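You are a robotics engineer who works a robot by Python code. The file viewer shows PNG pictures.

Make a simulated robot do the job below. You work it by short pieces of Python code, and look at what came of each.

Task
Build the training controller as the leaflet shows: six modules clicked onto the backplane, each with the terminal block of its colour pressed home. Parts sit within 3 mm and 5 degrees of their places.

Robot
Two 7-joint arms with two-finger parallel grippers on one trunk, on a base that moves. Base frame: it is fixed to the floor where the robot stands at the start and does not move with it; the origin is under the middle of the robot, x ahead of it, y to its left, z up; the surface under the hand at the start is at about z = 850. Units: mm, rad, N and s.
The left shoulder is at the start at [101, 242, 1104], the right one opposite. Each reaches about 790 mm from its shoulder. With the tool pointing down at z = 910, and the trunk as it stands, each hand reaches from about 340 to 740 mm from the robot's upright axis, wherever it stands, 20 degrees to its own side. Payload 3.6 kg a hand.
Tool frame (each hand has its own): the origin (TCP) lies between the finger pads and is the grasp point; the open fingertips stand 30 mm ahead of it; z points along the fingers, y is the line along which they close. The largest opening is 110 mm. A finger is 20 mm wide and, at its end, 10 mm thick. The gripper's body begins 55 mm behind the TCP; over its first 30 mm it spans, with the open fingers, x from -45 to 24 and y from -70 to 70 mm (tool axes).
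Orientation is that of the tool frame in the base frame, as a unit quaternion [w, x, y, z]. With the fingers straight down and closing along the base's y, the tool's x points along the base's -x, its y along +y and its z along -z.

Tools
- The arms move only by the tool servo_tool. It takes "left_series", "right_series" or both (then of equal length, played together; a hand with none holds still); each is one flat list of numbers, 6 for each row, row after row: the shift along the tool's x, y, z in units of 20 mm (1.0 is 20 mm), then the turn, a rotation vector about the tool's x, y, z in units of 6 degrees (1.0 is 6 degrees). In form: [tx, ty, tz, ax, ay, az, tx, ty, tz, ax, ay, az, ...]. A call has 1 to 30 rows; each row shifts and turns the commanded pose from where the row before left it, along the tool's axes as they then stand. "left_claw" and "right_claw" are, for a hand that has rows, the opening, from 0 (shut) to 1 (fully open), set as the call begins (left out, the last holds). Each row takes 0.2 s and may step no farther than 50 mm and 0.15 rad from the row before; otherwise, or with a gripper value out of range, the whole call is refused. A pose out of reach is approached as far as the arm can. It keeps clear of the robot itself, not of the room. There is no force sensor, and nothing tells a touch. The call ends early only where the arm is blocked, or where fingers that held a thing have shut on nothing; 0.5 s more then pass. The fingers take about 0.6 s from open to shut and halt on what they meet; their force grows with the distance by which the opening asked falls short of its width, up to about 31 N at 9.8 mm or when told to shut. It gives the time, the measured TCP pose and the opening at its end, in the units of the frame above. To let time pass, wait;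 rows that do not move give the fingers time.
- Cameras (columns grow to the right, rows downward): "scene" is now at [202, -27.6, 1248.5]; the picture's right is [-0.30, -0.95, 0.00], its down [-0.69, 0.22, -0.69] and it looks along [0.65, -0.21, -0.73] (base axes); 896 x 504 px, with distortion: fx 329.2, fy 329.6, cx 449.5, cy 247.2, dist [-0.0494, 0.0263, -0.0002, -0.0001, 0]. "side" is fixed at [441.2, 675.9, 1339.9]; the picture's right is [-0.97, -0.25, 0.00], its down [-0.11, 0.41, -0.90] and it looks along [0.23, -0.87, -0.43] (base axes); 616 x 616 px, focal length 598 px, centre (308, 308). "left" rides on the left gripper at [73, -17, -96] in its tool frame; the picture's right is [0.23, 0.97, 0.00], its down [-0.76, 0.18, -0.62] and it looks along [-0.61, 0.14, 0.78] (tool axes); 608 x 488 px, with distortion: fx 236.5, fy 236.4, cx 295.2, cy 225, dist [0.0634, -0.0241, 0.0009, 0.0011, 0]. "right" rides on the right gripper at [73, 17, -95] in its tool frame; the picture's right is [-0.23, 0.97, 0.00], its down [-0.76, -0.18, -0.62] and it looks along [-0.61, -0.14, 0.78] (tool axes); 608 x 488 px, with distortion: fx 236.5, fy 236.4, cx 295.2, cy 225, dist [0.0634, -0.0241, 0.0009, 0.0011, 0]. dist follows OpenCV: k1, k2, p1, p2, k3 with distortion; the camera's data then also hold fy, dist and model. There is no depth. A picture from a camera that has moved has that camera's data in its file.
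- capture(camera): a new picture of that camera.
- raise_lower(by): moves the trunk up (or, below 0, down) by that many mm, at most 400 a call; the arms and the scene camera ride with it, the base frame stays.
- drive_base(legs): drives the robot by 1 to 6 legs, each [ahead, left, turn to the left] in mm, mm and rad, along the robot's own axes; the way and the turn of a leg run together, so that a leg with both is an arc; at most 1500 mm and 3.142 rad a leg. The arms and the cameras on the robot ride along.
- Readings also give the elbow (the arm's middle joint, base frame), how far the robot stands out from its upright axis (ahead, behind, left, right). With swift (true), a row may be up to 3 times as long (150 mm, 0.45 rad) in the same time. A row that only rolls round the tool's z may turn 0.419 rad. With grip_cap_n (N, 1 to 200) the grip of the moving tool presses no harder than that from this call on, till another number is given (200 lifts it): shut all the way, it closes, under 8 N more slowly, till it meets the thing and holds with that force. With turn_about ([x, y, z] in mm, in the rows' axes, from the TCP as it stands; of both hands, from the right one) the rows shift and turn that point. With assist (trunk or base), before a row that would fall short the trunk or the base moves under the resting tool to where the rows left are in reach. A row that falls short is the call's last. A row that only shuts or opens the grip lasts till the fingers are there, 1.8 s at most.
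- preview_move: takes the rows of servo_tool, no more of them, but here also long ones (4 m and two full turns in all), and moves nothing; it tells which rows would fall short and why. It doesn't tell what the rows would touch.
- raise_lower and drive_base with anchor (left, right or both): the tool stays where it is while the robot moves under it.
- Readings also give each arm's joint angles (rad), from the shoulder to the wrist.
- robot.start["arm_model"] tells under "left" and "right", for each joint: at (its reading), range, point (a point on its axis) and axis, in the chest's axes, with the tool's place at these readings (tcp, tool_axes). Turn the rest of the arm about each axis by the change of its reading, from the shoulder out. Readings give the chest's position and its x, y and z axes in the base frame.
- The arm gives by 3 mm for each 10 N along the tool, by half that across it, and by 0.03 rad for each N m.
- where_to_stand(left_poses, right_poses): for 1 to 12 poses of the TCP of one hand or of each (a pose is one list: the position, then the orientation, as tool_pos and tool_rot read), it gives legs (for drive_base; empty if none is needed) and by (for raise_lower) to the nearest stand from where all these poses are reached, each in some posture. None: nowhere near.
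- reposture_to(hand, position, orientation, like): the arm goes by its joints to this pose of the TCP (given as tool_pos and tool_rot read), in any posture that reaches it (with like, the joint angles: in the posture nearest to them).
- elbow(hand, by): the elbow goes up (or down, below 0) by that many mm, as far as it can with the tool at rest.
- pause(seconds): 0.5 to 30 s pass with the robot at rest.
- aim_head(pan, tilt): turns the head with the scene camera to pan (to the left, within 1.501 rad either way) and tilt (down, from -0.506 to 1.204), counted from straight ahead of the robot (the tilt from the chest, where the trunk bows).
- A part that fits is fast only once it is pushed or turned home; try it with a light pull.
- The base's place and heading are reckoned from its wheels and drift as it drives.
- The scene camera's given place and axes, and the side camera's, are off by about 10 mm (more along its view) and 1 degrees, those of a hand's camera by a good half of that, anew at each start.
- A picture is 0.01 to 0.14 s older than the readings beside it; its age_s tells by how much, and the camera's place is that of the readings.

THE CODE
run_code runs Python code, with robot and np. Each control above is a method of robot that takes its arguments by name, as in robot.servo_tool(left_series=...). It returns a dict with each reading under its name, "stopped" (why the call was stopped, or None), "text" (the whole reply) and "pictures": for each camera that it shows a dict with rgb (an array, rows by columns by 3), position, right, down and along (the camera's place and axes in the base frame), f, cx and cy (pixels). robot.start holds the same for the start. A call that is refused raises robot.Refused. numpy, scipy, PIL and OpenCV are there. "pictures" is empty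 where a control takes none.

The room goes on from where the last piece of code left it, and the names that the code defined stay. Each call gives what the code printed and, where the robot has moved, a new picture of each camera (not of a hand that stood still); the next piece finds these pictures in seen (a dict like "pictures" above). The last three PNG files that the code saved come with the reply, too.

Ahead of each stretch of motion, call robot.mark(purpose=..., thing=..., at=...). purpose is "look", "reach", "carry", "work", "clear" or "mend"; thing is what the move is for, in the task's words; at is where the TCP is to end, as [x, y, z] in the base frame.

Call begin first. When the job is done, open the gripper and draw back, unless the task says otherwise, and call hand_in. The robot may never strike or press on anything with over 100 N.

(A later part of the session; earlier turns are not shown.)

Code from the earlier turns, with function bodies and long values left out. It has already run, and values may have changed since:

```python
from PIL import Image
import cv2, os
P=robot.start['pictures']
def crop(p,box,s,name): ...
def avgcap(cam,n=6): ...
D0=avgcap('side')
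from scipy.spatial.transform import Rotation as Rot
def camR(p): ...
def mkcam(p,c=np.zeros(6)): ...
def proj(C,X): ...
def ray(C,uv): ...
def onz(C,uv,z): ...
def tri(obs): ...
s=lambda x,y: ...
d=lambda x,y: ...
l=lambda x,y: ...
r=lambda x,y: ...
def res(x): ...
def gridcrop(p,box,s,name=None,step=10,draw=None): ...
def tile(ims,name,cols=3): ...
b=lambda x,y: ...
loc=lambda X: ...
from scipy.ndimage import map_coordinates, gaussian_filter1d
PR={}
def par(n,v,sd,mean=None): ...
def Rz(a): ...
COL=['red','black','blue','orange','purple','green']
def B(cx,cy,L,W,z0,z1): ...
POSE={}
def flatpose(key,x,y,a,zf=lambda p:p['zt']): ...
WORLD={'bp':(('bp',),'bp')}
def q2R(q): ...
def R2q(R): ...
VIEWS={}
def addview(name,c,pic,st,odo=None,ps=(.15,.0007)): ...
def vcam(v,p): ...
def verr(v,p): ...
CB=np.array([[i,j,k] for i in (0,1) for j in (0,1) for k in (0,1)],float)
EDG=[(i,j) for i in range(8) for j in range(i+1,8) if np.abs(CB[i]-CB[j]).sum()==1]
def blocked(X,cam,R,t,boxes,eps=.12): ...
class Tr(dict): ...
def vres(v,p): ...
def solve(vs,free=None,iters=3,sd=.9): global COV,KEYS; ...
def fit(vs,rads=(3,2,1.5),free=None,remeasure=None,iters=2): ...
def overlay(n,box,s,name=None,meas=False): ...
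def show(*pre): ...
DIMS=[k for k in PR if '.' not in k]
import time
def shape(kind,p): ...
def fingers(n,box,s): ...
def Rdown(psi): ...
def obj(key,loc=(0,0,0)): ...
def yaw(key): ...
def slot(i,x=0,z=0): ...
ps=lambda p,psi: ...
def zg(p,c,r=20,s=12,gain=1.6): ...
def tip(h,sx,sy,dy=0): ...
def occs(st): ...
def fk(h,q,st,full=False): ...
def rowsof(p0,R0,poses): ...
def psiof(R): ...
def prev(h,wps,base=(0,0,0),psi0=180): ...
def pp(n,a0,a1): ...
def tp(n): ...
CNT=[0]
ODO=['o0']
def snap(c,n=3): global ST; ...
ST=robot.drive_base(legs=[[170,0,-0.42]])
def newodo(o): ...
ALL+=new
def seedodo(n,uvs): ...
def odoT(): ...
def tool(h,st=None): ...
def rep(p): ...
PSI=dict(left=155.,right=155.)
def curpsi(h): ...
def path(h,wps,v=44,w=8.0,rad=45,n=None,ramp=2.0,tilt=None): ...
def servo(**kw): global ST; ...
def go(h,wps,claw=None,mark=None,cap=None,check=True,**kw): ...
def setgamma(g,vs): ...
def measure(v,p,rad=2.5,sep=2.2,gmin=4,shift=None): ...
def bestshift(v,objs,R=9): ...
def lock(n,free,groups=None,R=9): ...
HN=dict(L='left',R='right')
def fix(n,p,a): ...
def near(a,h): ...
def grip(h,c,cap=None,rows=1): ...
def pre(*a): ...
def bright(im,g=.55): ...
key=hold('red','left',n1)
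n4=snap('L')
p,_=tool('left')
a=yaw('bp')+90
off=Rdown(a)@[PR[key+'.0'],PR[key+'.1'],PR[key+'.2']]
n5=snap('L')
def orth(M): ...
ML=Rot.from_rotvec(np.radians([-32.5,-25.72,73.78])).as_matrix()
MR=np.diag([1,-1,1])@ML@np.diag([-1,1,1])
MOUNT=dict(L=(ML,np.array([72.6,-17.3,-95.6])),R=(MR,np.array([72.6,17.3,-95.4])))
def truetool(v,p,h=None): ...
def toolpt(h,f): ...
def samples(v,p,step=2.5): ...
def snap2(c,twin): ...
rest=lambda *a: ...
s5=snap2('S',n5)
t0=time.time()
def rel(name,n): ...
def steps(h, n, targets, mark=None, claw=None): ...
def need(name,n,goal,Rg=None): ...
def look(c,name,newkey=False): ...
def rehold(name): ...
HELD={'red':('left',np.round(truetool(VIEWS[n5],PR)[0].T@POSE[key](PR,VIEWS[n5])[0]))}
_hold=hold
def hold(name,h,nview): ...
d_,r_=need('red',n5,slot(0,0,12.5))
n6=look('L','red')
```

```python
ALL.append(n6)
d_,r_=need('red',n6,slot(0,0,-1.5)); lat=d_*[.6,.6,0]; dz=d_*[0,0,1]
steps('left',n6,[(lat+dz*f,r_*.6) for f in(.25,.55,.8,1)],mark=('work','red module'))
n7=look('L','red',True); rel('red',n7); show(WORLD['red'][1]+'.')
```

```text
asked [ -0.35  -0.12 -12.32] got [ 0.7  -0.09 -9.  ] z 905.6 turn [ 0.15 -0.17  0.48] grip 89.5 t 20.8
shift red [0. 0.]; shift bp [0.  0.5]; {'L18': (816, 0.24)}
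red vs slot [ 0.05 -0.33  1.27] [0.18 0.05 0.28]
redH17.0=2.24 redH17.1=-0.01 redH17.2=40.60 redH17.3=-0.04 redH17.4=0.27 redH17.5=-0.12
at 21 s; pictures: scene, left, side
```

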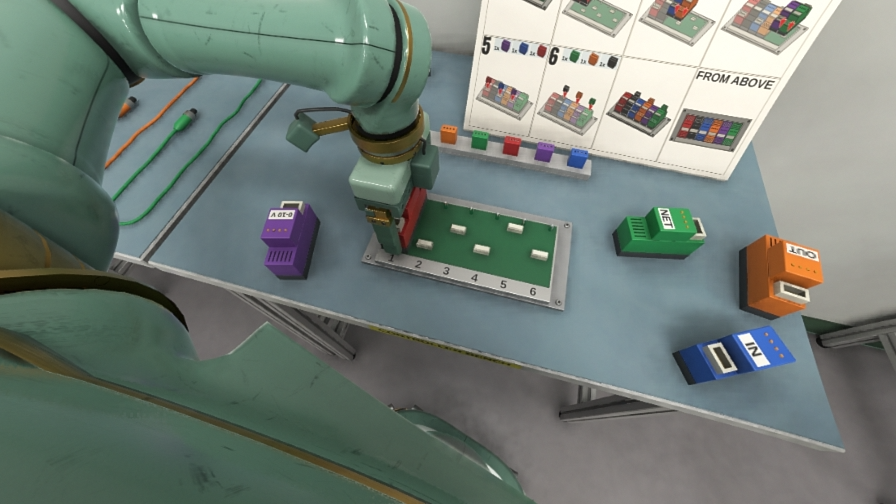

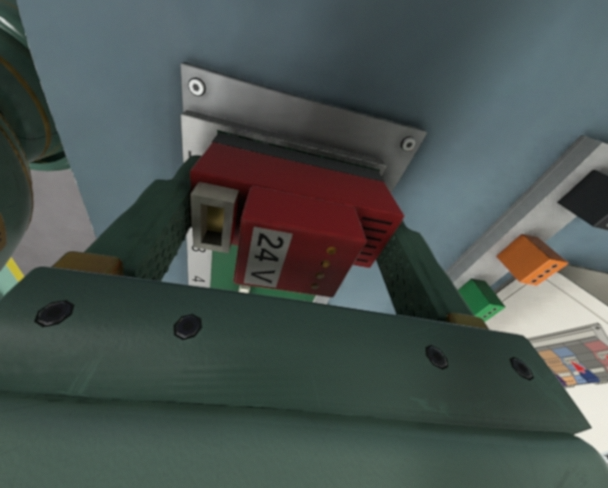

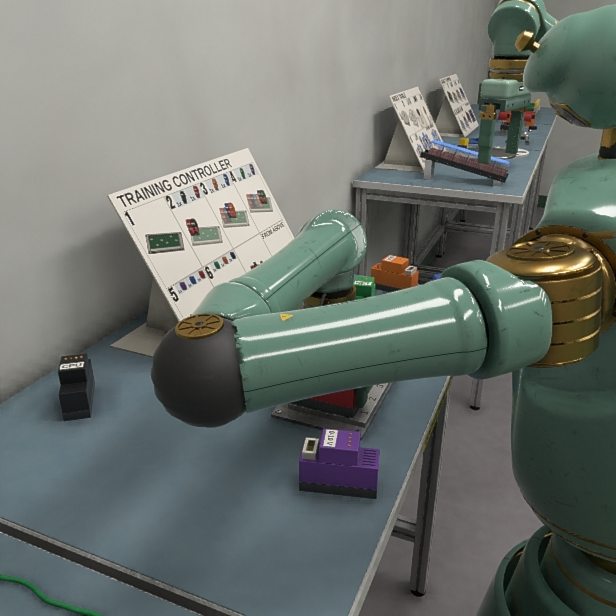

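```python
Z=lambda *zs:[(np.array([0,0,float(z)]),np.zeros(3)) for z in zs]
steps('left',n7,Z(-2.5,-5,-5),mark=('work','red module'))
n8=look('L','red',True); rel('red',n8); show(WORLD['red'][1]+'.')
```

```text
asked [ 0.  0. -5.] got [0. 0. 0.] z 905.6 turn [0. 0. 0.] grip 89.5 t 21.5
shift red [0. 0.]; shift bp [0.  0.5]; {'L20': (830, 0.24)}
red vs slot [ 0.04 -0.32  1.27] [0.16 0.05 0.28]
redH19.0=2.25 redH19.1=-0.02 redH19.2=40.60 redH19.3=-0.04 redH19.4=0.26 redH19.5=-0.11
at 22 s; pictures: scene, side
```

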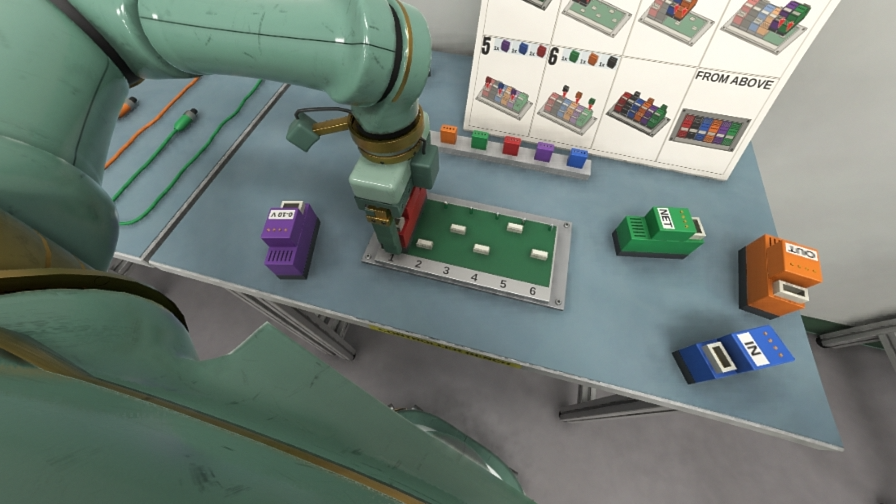

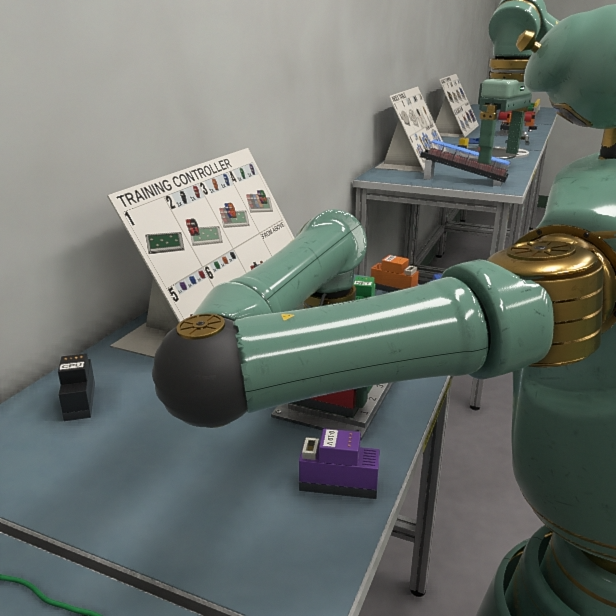

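```python
print(ST['chest position'])
steps('left',n8,Z(4,8,10,10),mark=('work','red module'))
n9=look('L','red',True); rel('red',n9); show(WORLD['red'][1]+'.'); print(ST['chest position'])
```

```text
[242.4, -71.9, 1107.0]
asked [ 0.  0. 10.] got [ 0.1 -0.1  0. ] z 905.6 turn [0. 0. 0.] grip 89.5 t 22.4
shift red [0. 0.]; shift bp [0.  0.5]; {'L22': (823, 0.22)}
red vs slot [ 0.05 -0.33  1.28] [0.17 0.06 0.27]
redH21.0=2.24 redH21.1=-0.01 redH21.2=40.59 redH21.3=-0.04 redH21.4=0.26 redH21.5=-0.11
[243.9, -71.6, 1108.0]
at 22 s; pictures: scene, side
```

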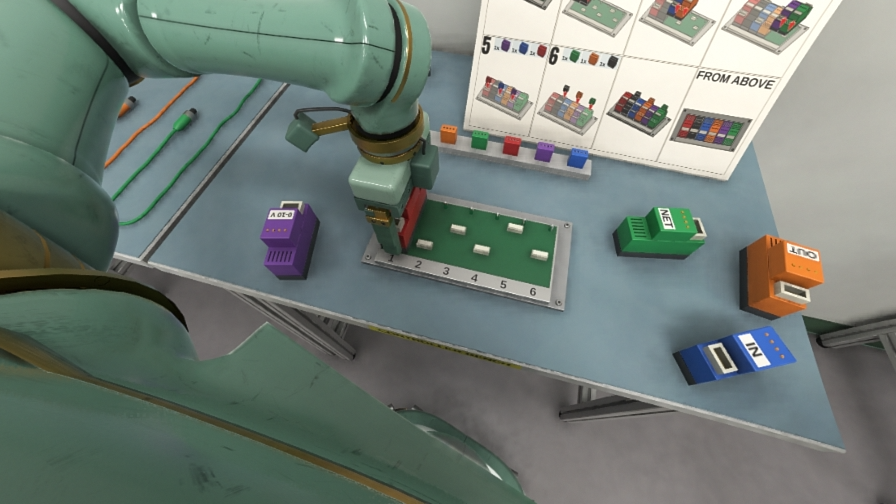

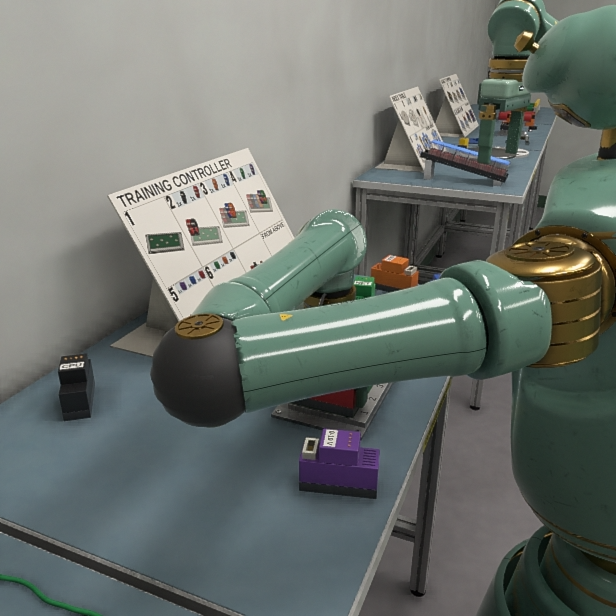

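```python
def seat(name,n):
    R,t=POSE[WORLD[name][1]](PR,VIEWS[n]); key=name+'S'
    if 'seat' not in PR: par('seat',1.2,1)
    flatpose(key,t[0],t[1],np.radians(psiof(R)),lambda p:p['zt']+p['bh']+p['seat']); WORLD[name]=(WORLD[name][0],key)
seat('red',n9); ALL.append(n9)
p,_=tool('left'); robot.mark(purpose='clear',thing='red module',at=rep(p+[0,0,75]))
grip('left',1)
p1,_=tool('left')
if p1[2]-p[2]>1:
    a=yaw('black0')+90
    go('left',[(p1+[0,0,85],PSI['left']),(obj('black0',(0,0,135)),a),(obj('black0',(0,0,95)),a)],mark=('reach','black module'),rad=30)
    n=snap('L'); lock(n,pre(n+':')); ALL.append(n); show(n+':')
    R,t=truetool(VIEWS[n],PR); print('module in tool',R.T@(obj('black0')-t))
```

```text
grip 109.7 moved [-0.31  0.56  0.4 ] [0. 0. 0.]
at 24 s; pictures: scene, left, side
```

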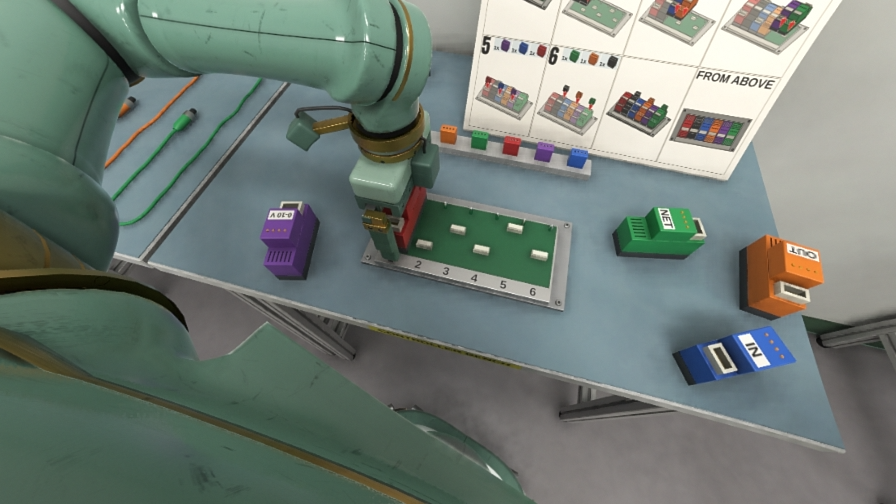

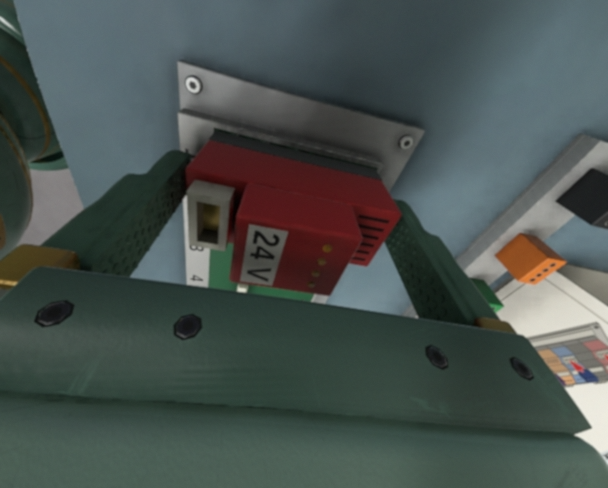

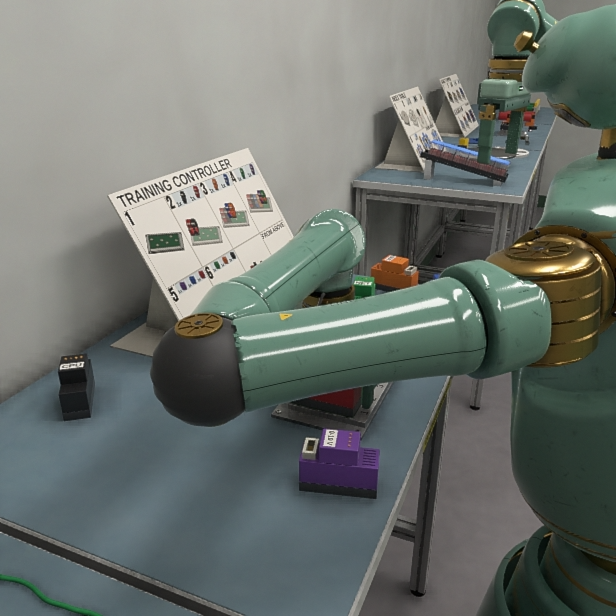

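```python
print(ST['text'])
n10=snap('L'); lock(n10,pre(n10+':','redS.')); ALL.append(n10)
for m in (n5,n6,n7,n8,n9,n10): print(m,truetool(VIEWS[m],PR)[1],tool('left',VIEWS[m]['st'])[0],VIEWS[m]['pic']['position'],VIEWS[m]['st']['chest position'],VIEWS[m]['st']['chest axes'][2],VIEWS[m]['st']['left_joint angles'])
print(VIEWS[n8]['st']['text']); print(VIEWS[n9]['st']['text'])
d10=snap2('D',n10); s10=snap2('S',n10); lock(s10,pre(s10+':'))
tile([bright(gridcrop(VIEWS[d10]['pic'],(265,385,385,440),12)),bright(gridcrop(D0,(265,385,385,440),12))],'a.png',1)
Image.fromarray(bright(gridcrop(VIEWS[n10]['pic'],(170,90,420,220),6))).save('b.png')
Image.fromarray(bright(gridcrop(VIEWS[s10]['pic'],(355,180,455,275),12))).save('c.png')
```

```text
t: 24.1
left_tool_pos: [596.1, 1.0, 905.2]
left_tool_rot: [-0.001, 0.763, 0.646, -0.001]
left_grip_width: 109.7
left_joint angles: [1.639, 1.028, -1.422, 2.412, 2.192, -2.011, 0.752]
left_elbow: [638.8, 286.7, 1080.1]
right_tool_pos: [382.3, -438.4, 1159.1]
right_tool_rot: [0.0, 0.221, 0.975, 0.0]
right_grip_width: 109.9
right_joint angles: [2.594, 1.052, -1.623, 2.054, -1.885, 2.503, -3.011]
right_elbow: [162.2, -585.0, 1231.1]
left joints allow a turn about the tool's z of: [4.189, -2.443]
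trunk travel left (down, up): [-221.0, 542.0]
robot x, y, heading: [169.1, -35.5, -0.447]
stands out: [440.0, 324.0, 558.0, 564.0]
chest position: [244.1, -72.0, 1108.2]
chest axes: [[0.8789, -0.4193, -0.2276], [0.4306, 0.9025, 0.0], [0.2054, -0.098, 0.9737]]
head pan, tilt: [0.548, 1.051]
shift bp [2. 2.]; {'L23': (865, 0.23)}
L14 [591.26  12.06 927.06] [592.18  12.49 925.6 ] [ 588.9   78.1 1022.5] [244.0, -72.5, 1108.6] [0.2055, -0.0981, 0.9737] [1.703, 1.038, -1.408, 2.428, 2.278, -2.039, 0.78]
L16 [592.57  10.34 915.98] [591.72  10.08 914.6 ] [ 591.8   77.7 1010.5] [243.8, -72.4, 1108.6] [0.2054, -0.098, 0.9738] [1.662, 1.033, -1.412, 2.416, 2.232, -2.021, 0.749]
L18 [592.03   9.67 906.41] [592.43   9.99 905.6 ] [ 590.4   75.5 1001.6] [242.9, -72.3, 1108.3] [0.2046, -0.0977, 0.974] [1.635, 1.028, -1.422, 2.416, 2.189, -2.011, 0.756]
L20 [592.02   9.69 906.42] [592.43   9.99 905.6 ] [ 590.4   75.6 1001.6] [242.4, -71.9, 1107.0] [0.2037, -0.0978, 0.9741] [1.634, 1.03, -1.421, 2.414, 2.189, -2.009, 0.75]
L22 [592.03   9.67 906.41] [592.53   9.9  905.6 ] [ 590.4   75.5 1001.6] [243.9, -71.6, 1108.0] [0.2053, -0.0977, 0.9738] [1.639, 1.028, -1.422, 2.417, 2.192, -2.011, 0.757]
L23 [593.63   8.93 906.64] [593.04   9.51 905.2 ] [ 592.4   74.3 1002.1] [244.1, -72.0, 1108.2] [0.2054, -0.098, 0.9737] [1.639, 1.028, -1.422, 2.412, 2.192, -2.011, 0.752]
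t: 21.5
left_tool_pos: [595.5, 1.5, 905.6]
left_tool_rot: [-0.001, 0.763, 0.646, -0.001]
left_grip_width: 89.5
left_joint angles: [1.634, 1.03, -1.421, 2.414, 2.189, -2.009, 0.75]
left_elbow: [638.3, 286.9, 1075.8]
right_tool_pos: [379.1, -438.4, 1159.1]
right_tool_rot: [0.001, 0.221, 0.975, 0.0]
right_grip_width: 109.9
right_joint angles: [2.592, 1.052, -1.623, 2.054, -1.883, 2.501, -3.009]
right_elbow: [161.4, -584.6, 1230.4]
left joints allow a turn about the tool's z of: [4.189, -2.443]
trunk travel left (down, up): [-221.0, 542.0]
robot x, y, heading: [169.1, -35.5, -0.447]
stands out: [428.0, 324.0, 558.0, 564.0]
chest position: [242.4, -71.9, 1107.0]
chest axes: [[0.8793, -0.4193, -0.226], [0.4306, 0.9026, 0.0005], [0.2037, -0.0978, 0.9741]]
head pan, tilt: [0.548, 1.051]
t: 22.4
left_tool_pos: [595.6, 1.4, 905.6]
left_tool_rot: [-0.001, 0.763, 0.646, -0.001]
left_grip_width: 89.5
left_joint angles: [1.639, 1.028, -1.422, 2.417, 2.192, -2.011, 0.757]
left_elbow: [640.9, 288.9, 1077.8]
right_tool_pos: [382.0, -438.0, 1159.4]
right_tool_rot: [0.001, 0.221, 0.975, 0.0]
right_grip_width: 109.9
right_joint angles: [2.595, 1.052, -1.623, 2.054, -1.885, 2.503, -3.011]
right_elbow: [162.2, -585.0, 1231.1]
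left joints allow a turn about the tool's z of: [4.189, -2.443]
trunk travel left (down, up): [-221.0, 542.0]
robot x, y, heading: [169.1, -35.5, -0.447]
stands out: [429.0, 324.0, 559.0, 564.0]
chest position: [243.9, -71.6, 1108.0]
chest axes: [[0.8789, -0.4193, -0.2274], [0.4305, 0.9026, -0.0002], [0.2053, -0.0977, 0.9738]]
head pan, tilt: [0.548, 1.051]
shift bp [0. 0.]; {'S25': (1241, 0.13)}
at 24 s; pictures: a.png, b.png, c.png
```

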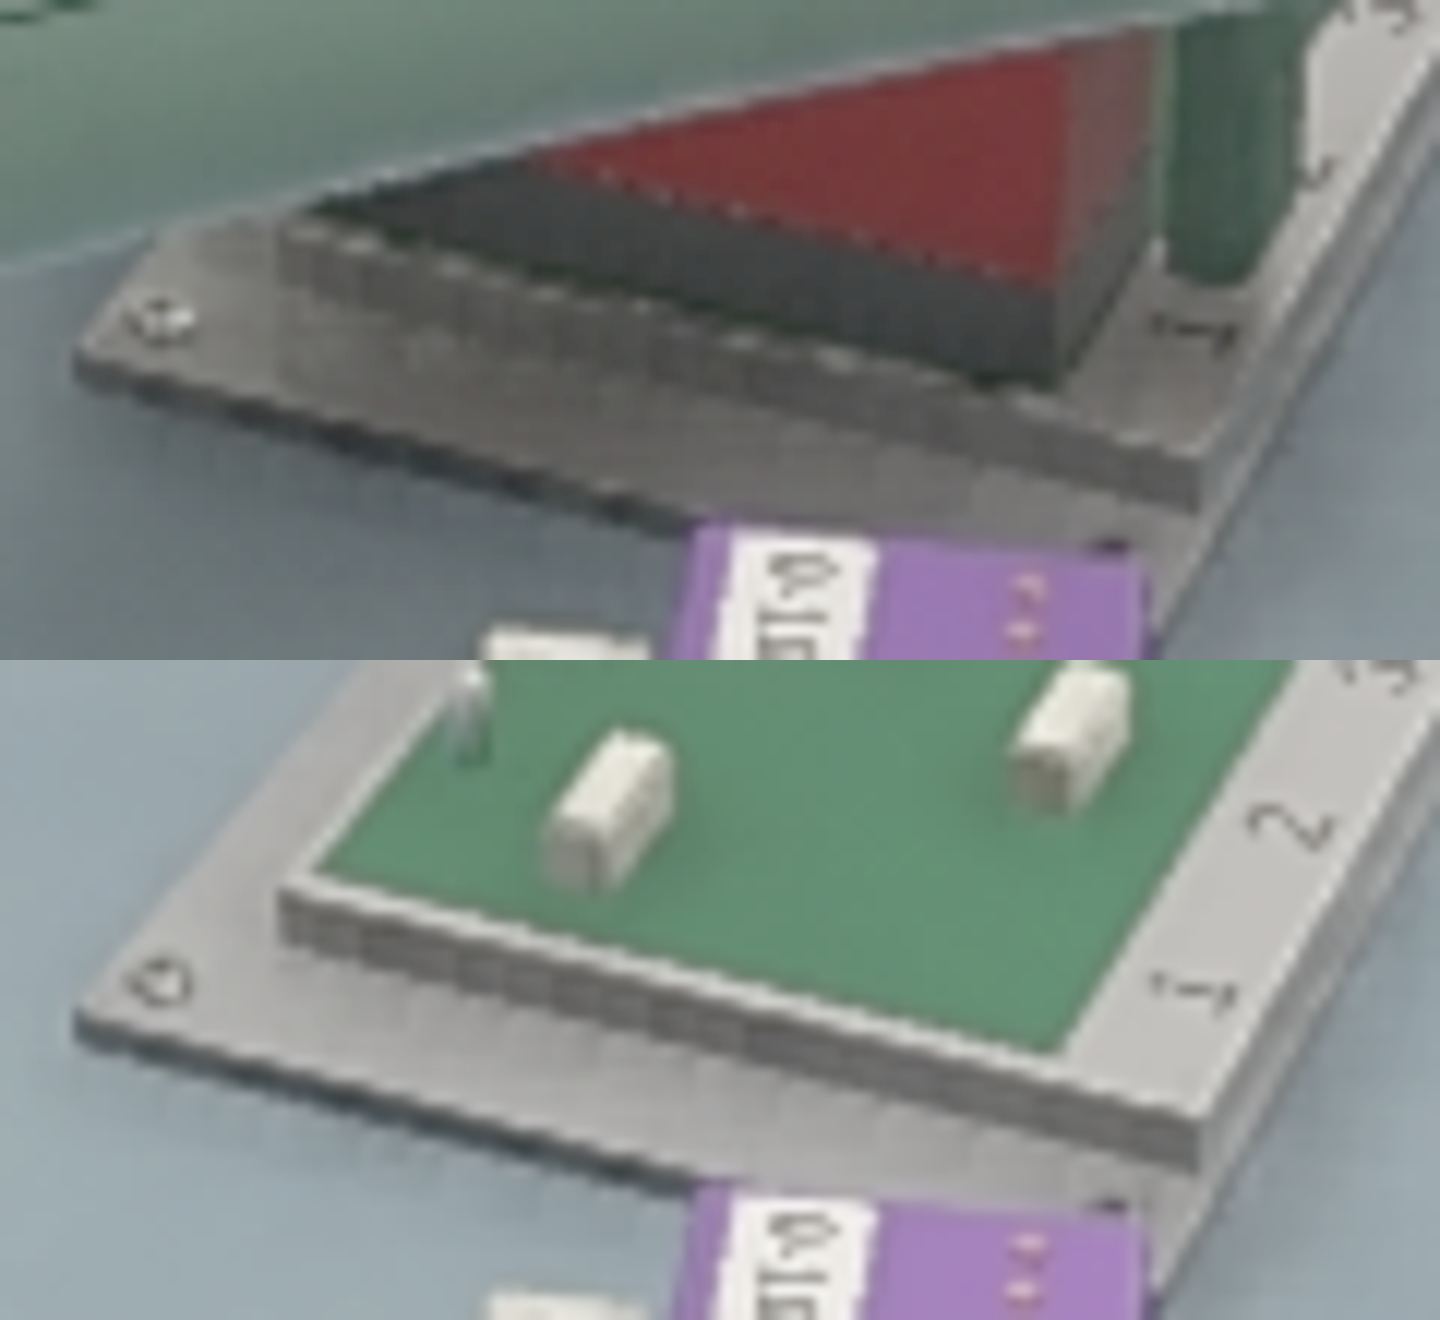

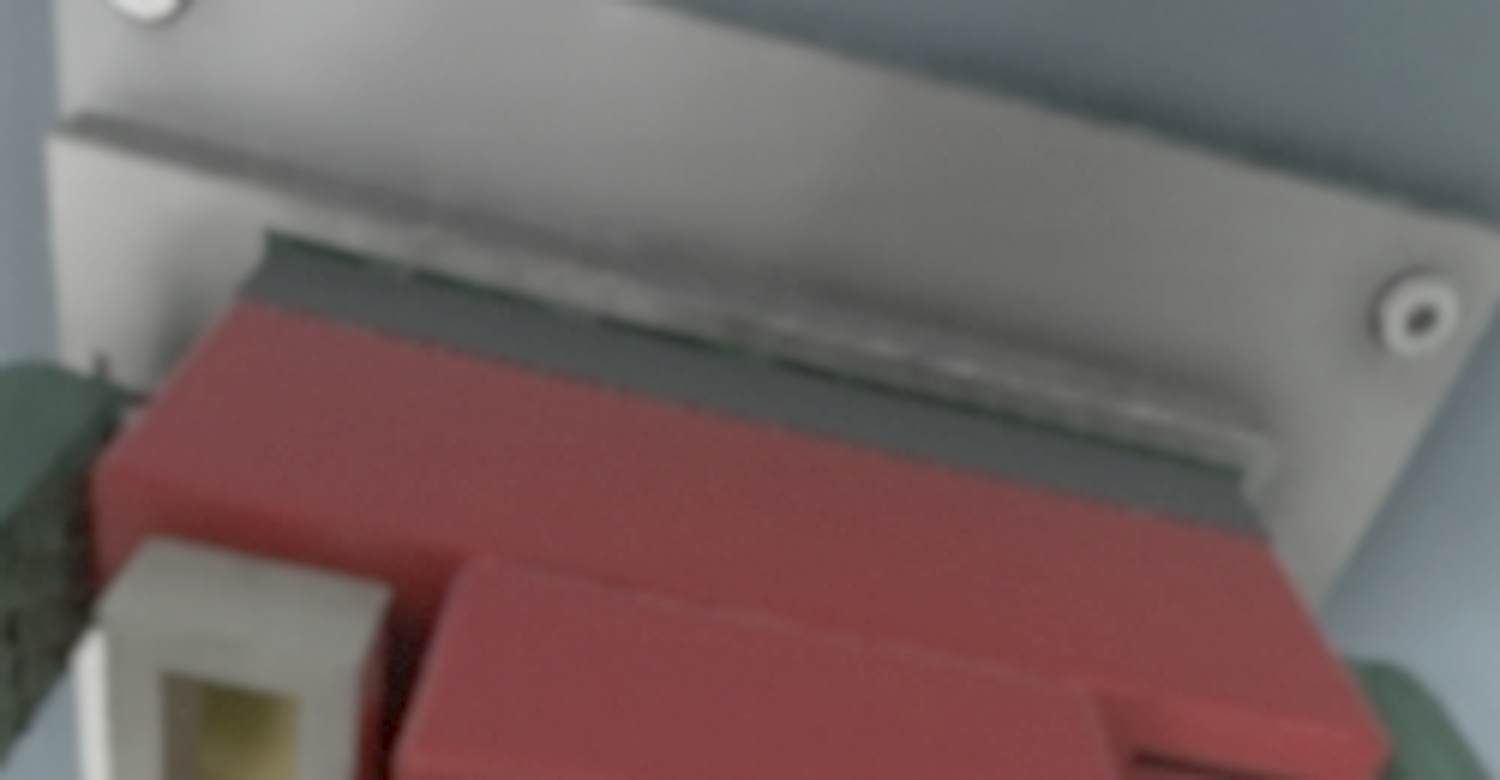

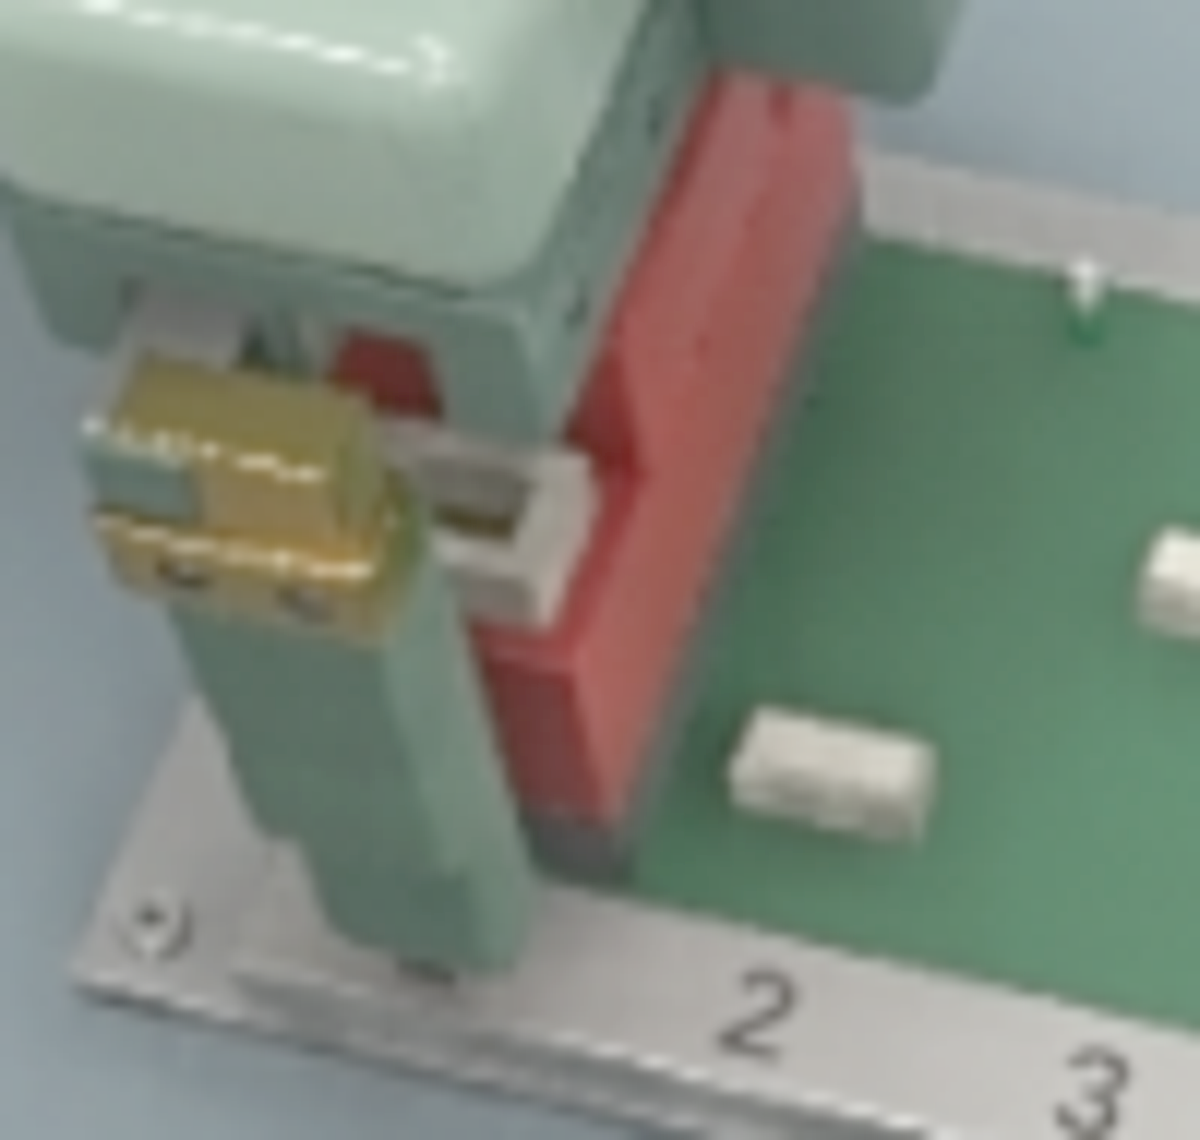

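```python
rel('red',n10)
p,_=tool('left'); robot.mark(purpose='work',thing='red module',at=rep(p))
grip('left',0,rows=2); print(ST['chest axes'][2])
steps('left',n10,Z(2,4,4)); print(ST['chest axes'][2])
n11=snap('L'); VIEWS[n11]['skip']=['red']; lock(n11,pre(n11+':'),[rest('red')]); print(truetool(VIEWS[n11],PR)[1], bestshift(VIEWS[n11],['red']))
```

```text
red vs slot [ 0.19 -0.56  1.2 ] [0.   0.   0.37]
grip 89.9 moved [-0.74 -1.4   0.7 ] [0.25 0.06 0.07]
[0.2054, -0.098, 0.9738]
asked [0. 0. 4.] got [0.3  0.11 3.9 ] z 908.4 turn [-0.09 -0.08 -0.16] grip 89.9 t 25.5
[0.205, -0.0983, 0.9738]
shift bp [-1.  -0.5]; {'L26': (388, 0.22)}
[592.12   9.25 908.73] [-1.  1.]
at 26 s; pictures: scene, left, side
```

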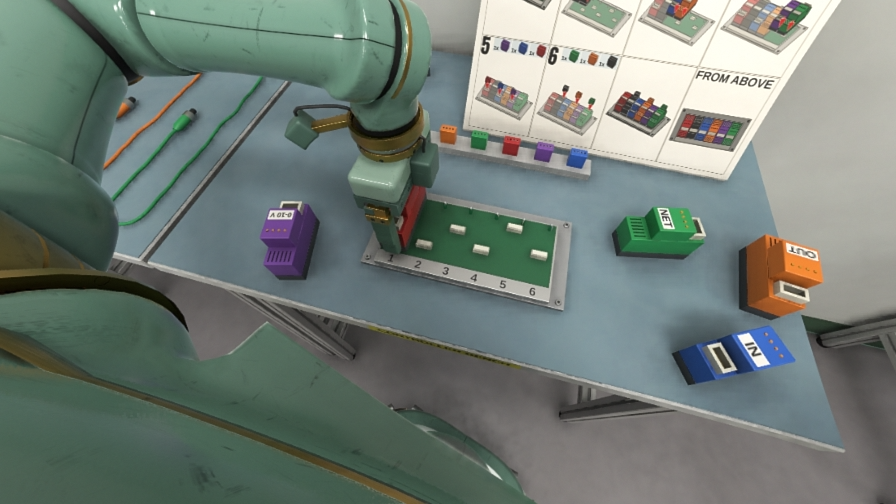

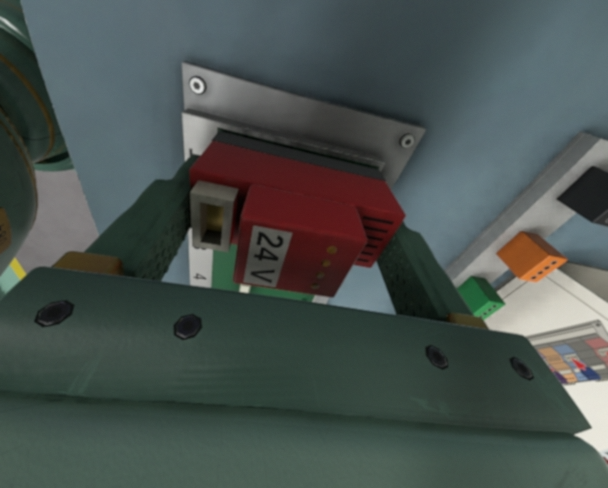

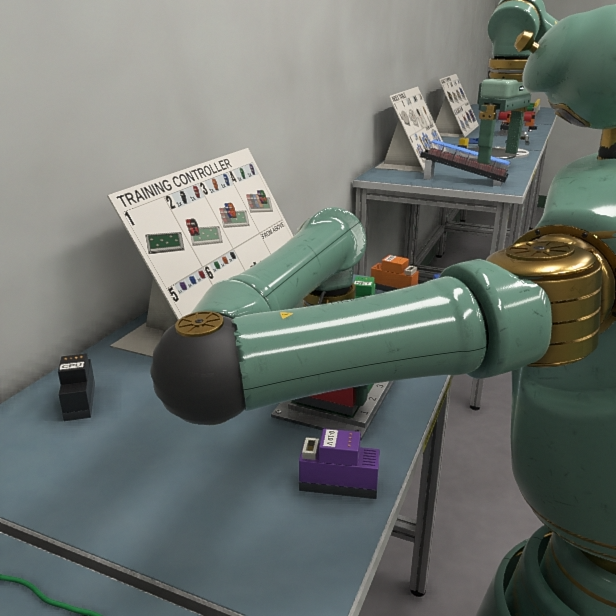

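```python
key=hold('red','left',n10); n12=look('L','red'); rel('red',n12); show(key+'.')
d12=snap2('D',n12)
import matplotlib; matplotlib.use('Agg'); import matplotlib.pyplot as plt
def prof(m,f,zs,xs):
    C=vcam(VIEWS[m],PR); out=[]
    for z in zs:
        uv=proj(C,np.array([f(x,z) for x in xs]))-.5; out.append([map_coordinates(VIEWS[m]['img'][...,c],[uv[:,1],uv[:,0]],order=1).mean() for c in range(3)])
    return np.array(out)
zs=np.arange(-14,22,.25); fig,ax=plt.subplots(4,1,figsize=(14,14))
for a_,m,f in zip(ax,[d10,d12,'D0','D0'],[lambda x,z:obj('bp',(x,2.5*PR['pitch']+17.1,PR['bh']+z))]*3+[lambda x,z:obj('purple0',(x,-17.5,z))]):
    o=prof(m,f,zs,np.arange(-40,5,.5))
    for c,cc in enumerate('rgb'): a_.plot(zs,o[:,c],cc)
    a_.set_xticks(range(-14,22)); a_.grid(); a_.set_title(m)
plt.tight_layout(); plt.savefig('a.png'); plt.close()
tile([bright(gridcrop(VIEWS[d10]['pic'],(265,385,385,440),12)),bright(gridcrop(VIEWS[d12]['pic'],(265,385,385,440),12))],'b.png',1)
```

```text
shift red [-0.5  0. ]; shift bp [-1.  -0.5]; {'L28': (935, 0.17)}
red vs slot [0.23 0.08 4.07] [ 0.13 -0.1   0.  ]
redH27.0=3.06 redH27.1=0.14 redH27.2=40.11 redH27.3=-0.38 redH27.4=0.24 redH27.5=-0.15
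Traceback (most recent call last):
  File "code35", line 4, in <module>
    import matplotlib; matplotlib.use('Agg'); import matplotlib.pyplot as plt
    ^^^^^^^^^^^^^^^^^
ModuleNotFoundError: No module named 'matplotlib'
at 26 s; pictures: none, as the robot has not moved
```

```python
def prof(m,f,zs,xs):
    C=vcam(VIEWS[m],PR); out=[]
    for z in zs:
        uv=proj(C,np.array([f(x,z) for x in xs]))-.5; out.append([map_coordinates(VIEWS[m]['img'][...,c],[uv[:,1],uv[:,0]],order=1).mean() for c in range(3)])
    return np.array(out)
def plot(zs,o,title,top=130):
    im=np.full((300,1400,3),255,np.uint8); X=lambda z:(z-zs[0])/(zs[-1]-zs[0])*1380+10
    for z in range(int(zs[0]),int(zs[-1])+1): cv2.line(im,(int(X(z)),0),(int(X(z)),280),(210,210,210),1); cv2.putText(im,str(z),(int(X(z))-8,295),0,.4,(0,0,0),1)
    for c,cc in enumerate([(255,0,0),(0,160,0),(0,0,255)]): cv2.polylines(im,[np.c_[X(zs),280-o[:,c]*280/top].astype(np.int32)],False,cc,2)
    cv2.putText(im,title,(1200,20),0,.6,(0,0,0),1); return im
zs=np.arange(-16,20,.25)
tile([plot(zs,prof(m,f,zs,np.arange(-40,5,.5)),m) for m,f in zip([d10,d12,'D0','D0'],[lambda x,z:obj('bp',(x,2.5*PR['pitch']+17.1,PR['bh']+z))]*3+[lambda x,z:obj('purple0',(x,-17.5,z))])],'a.png',1)
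tile([bright(gridcrop(VIEWS[d10]['pic'],(265,385,385,440),12)),bright(gridcrop(VIEWS[d12]['pic'],(265,385,385,440),12))],'b.png',1)
```

```text
at 26 s; pictures: a.png, b.png
```

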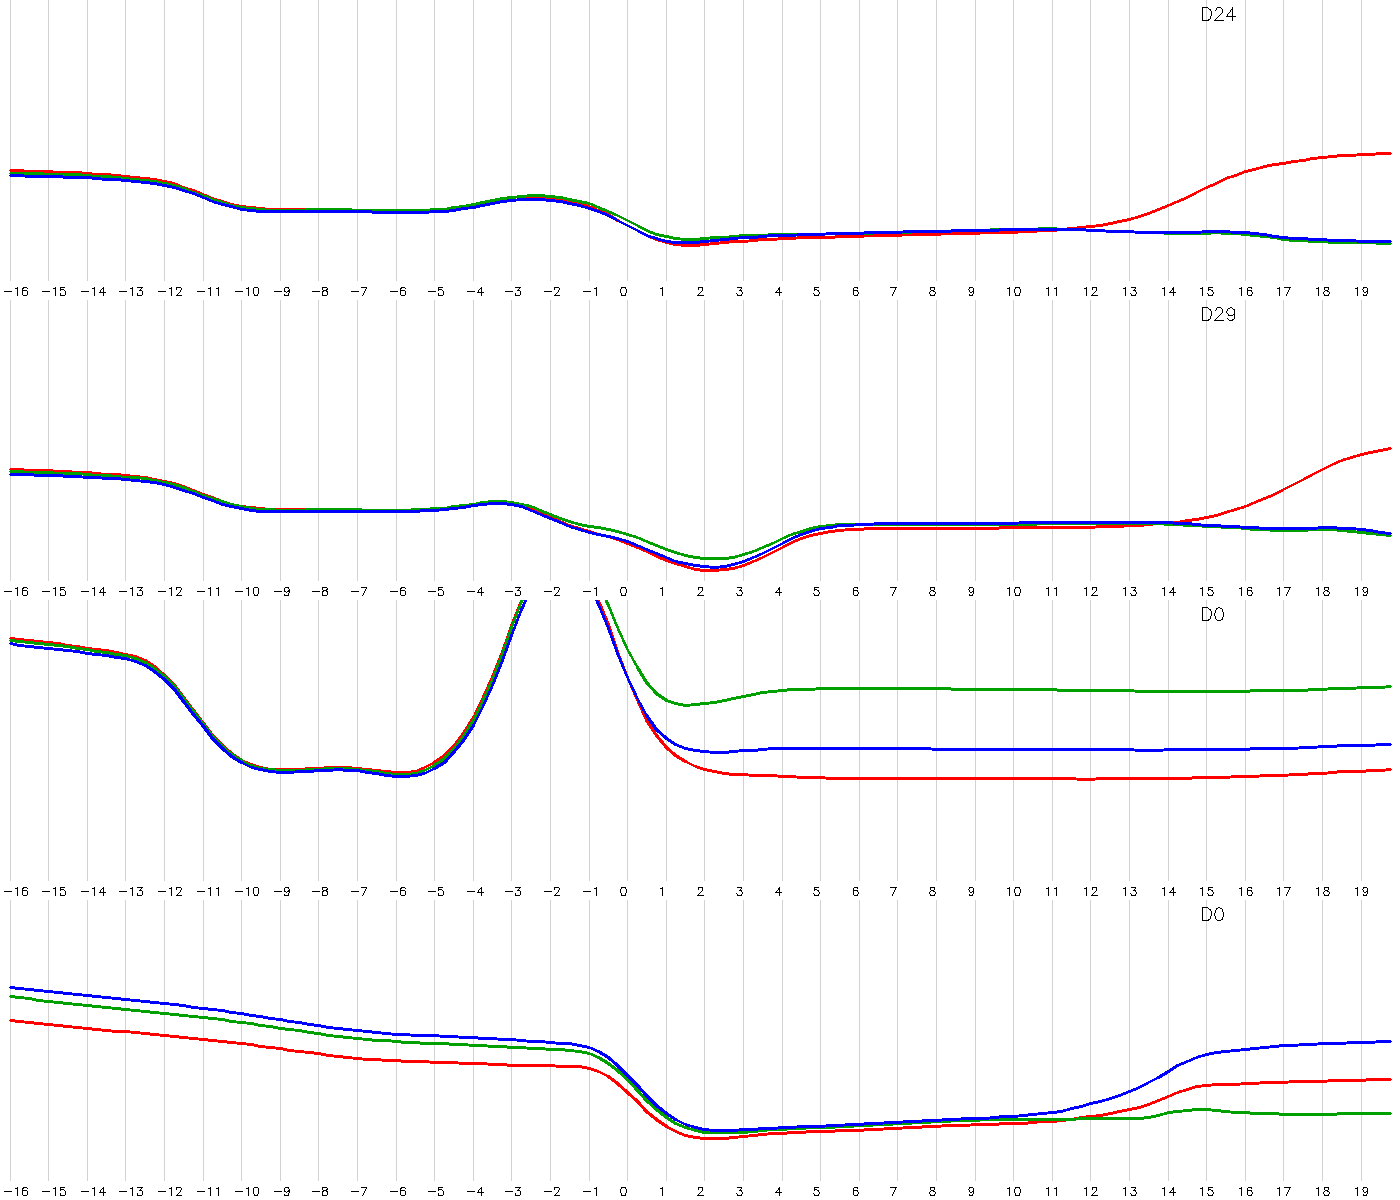

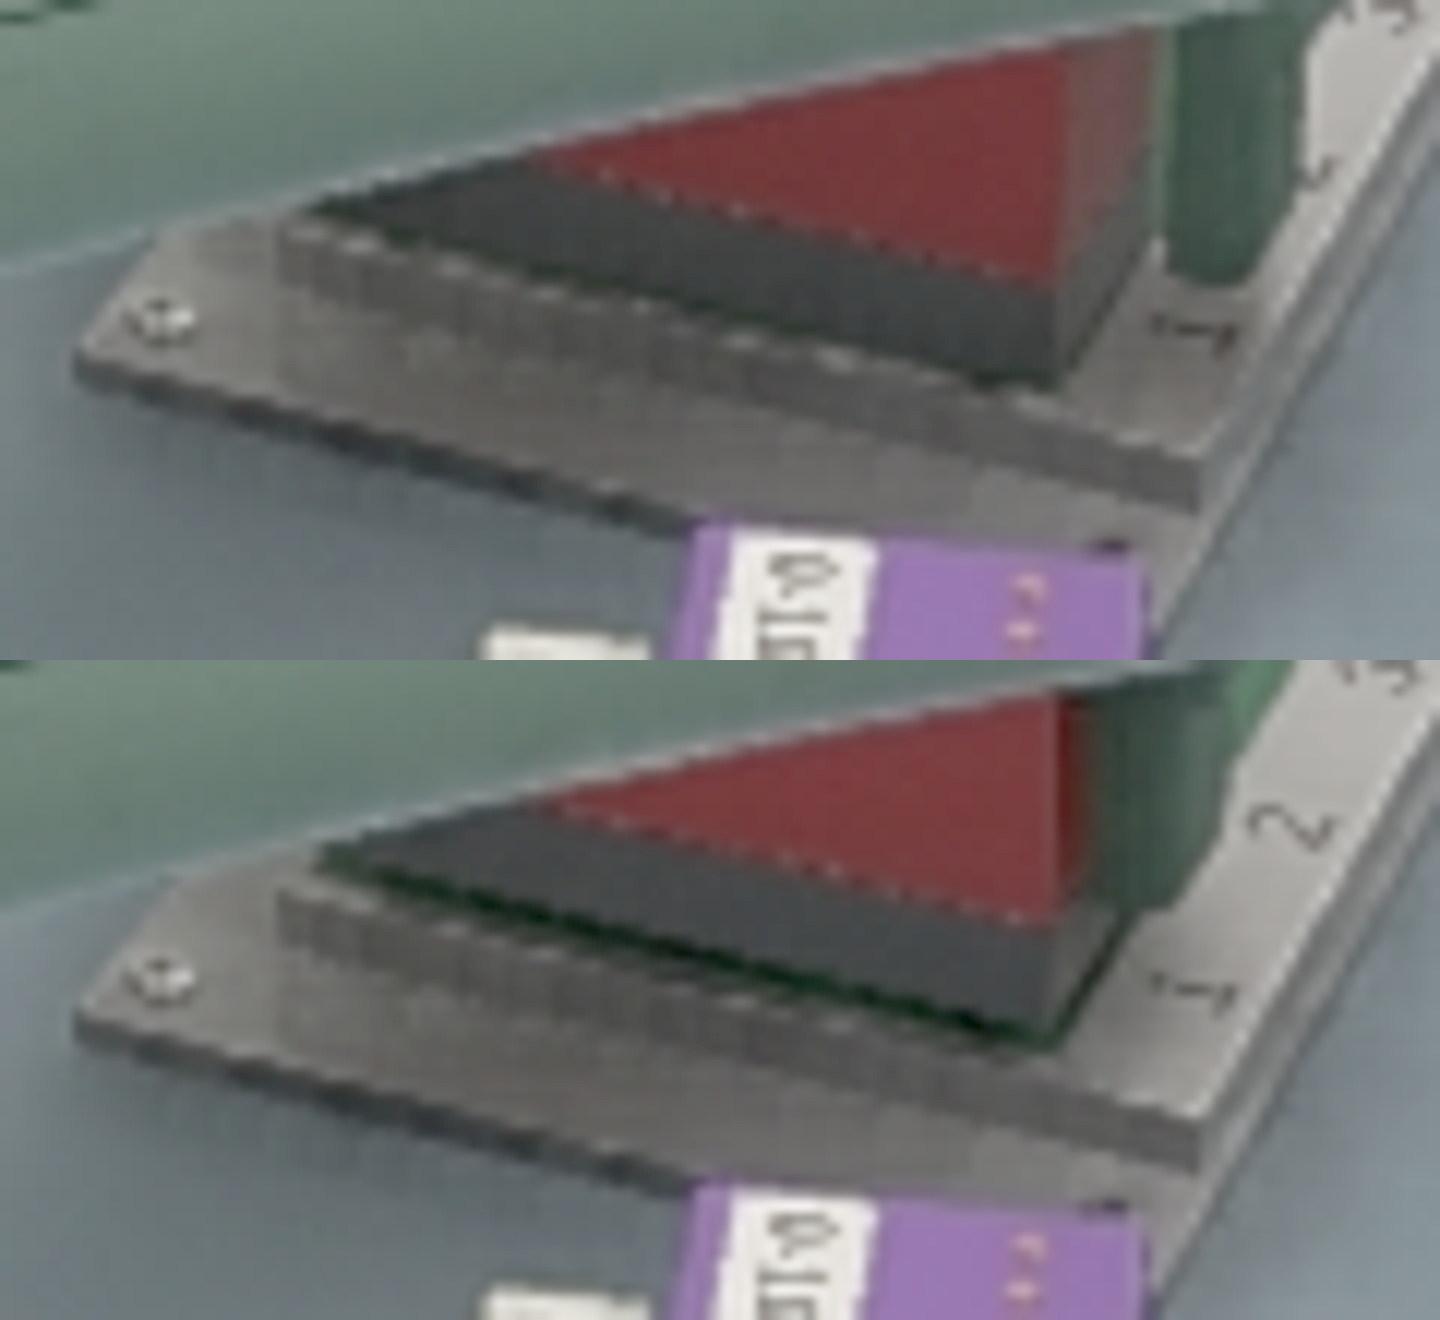

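```python
ALL.append(n12)
steps('left',n12,Z(3,7,10),mark=('work','red module'))
n13=look('L','red'); rel('red',n13); print(truetool(VIEWS[n13],PR)[1]); ALL.append(n13)
```

```text
asked [ 0.  0. 10.] got [ 0.3  -0.19 11.9 ] z 920.3 turn [ 0.14 -0.33  0.16] grip 89.9 t 26.4
shift red [0. 0.]; shift bp [-1.5  0.5]; {'L30': (922, 0.16)}
red vs slot [ 1.6   0.55 15.24] [ 0.43 -0.48  0.35]
[593.24   9.35 919.88]
at 26 s; pictures: scene, left, side
```

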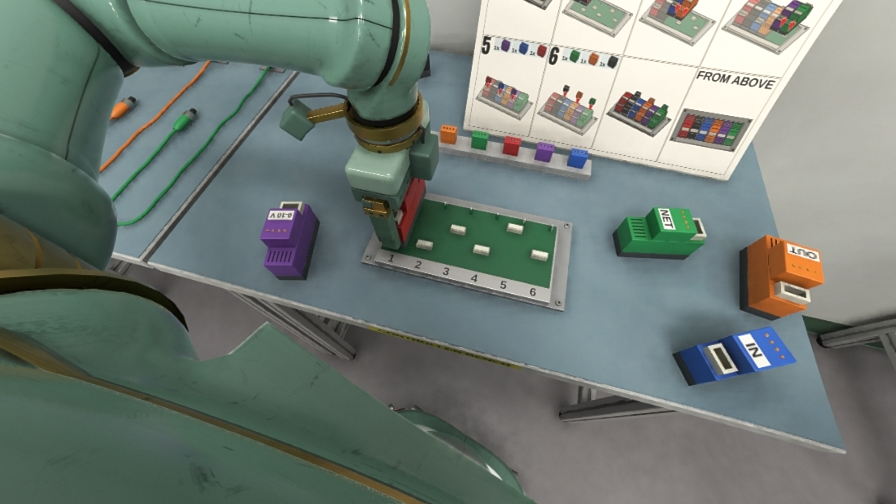

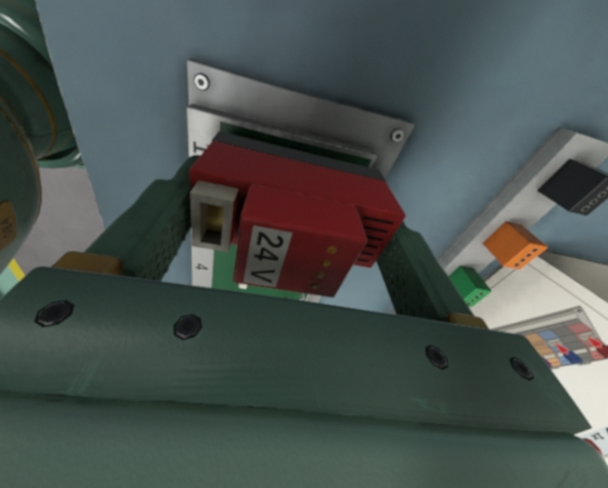

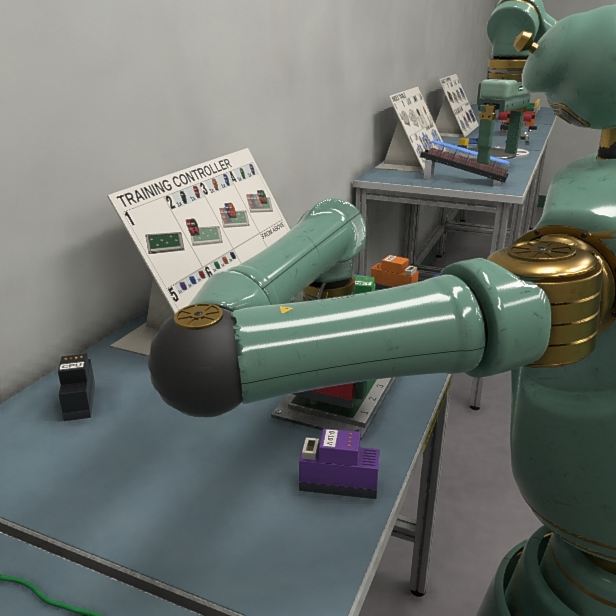

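```python
Rb=POSE['bp'](PR,None)[0]; lat=Rb@[-.55,-.6,0]; r_=Rb@np.radians([-.2,.25,-.15])
steps('left',n13,[(lat+[0,0,z],r_) for z in(-4,-8,-12,-16,-21,-26,-28.8,-28.8,-28.8)],mark=('work','red module'))
n14=look('L','red',True); rel('red',n14); print(truetool(VIEWS[n14],PR)[1],ST['chest axes'][2]); show(WORLD['red'][1]+'.')
```

```text
asked [ -0.63  -0.51 -28.8 ] got [ -0.39  -0.41 -18.  ] z 902.3 turn [-0.41 -0.05 -0.09] grip 89.9 t 28.3
shift red [0. 3.]; shift bp [ 1. -1.]; {'L32': (807, 0.24)}
red vs slot [-0.2  -0.07  1.64] [ 0.19 -0.   -0.03]
[591.54   9.04 904.01] [0.2039, -0.098, 0.9741]
redH31.0=3.36 redH31.1=0.01 redH31.2=37.81 redH31.3=0.07 redH31.4=0.51 redH31.5=-0.05
at 28 s; pictures: scene, left, side
```

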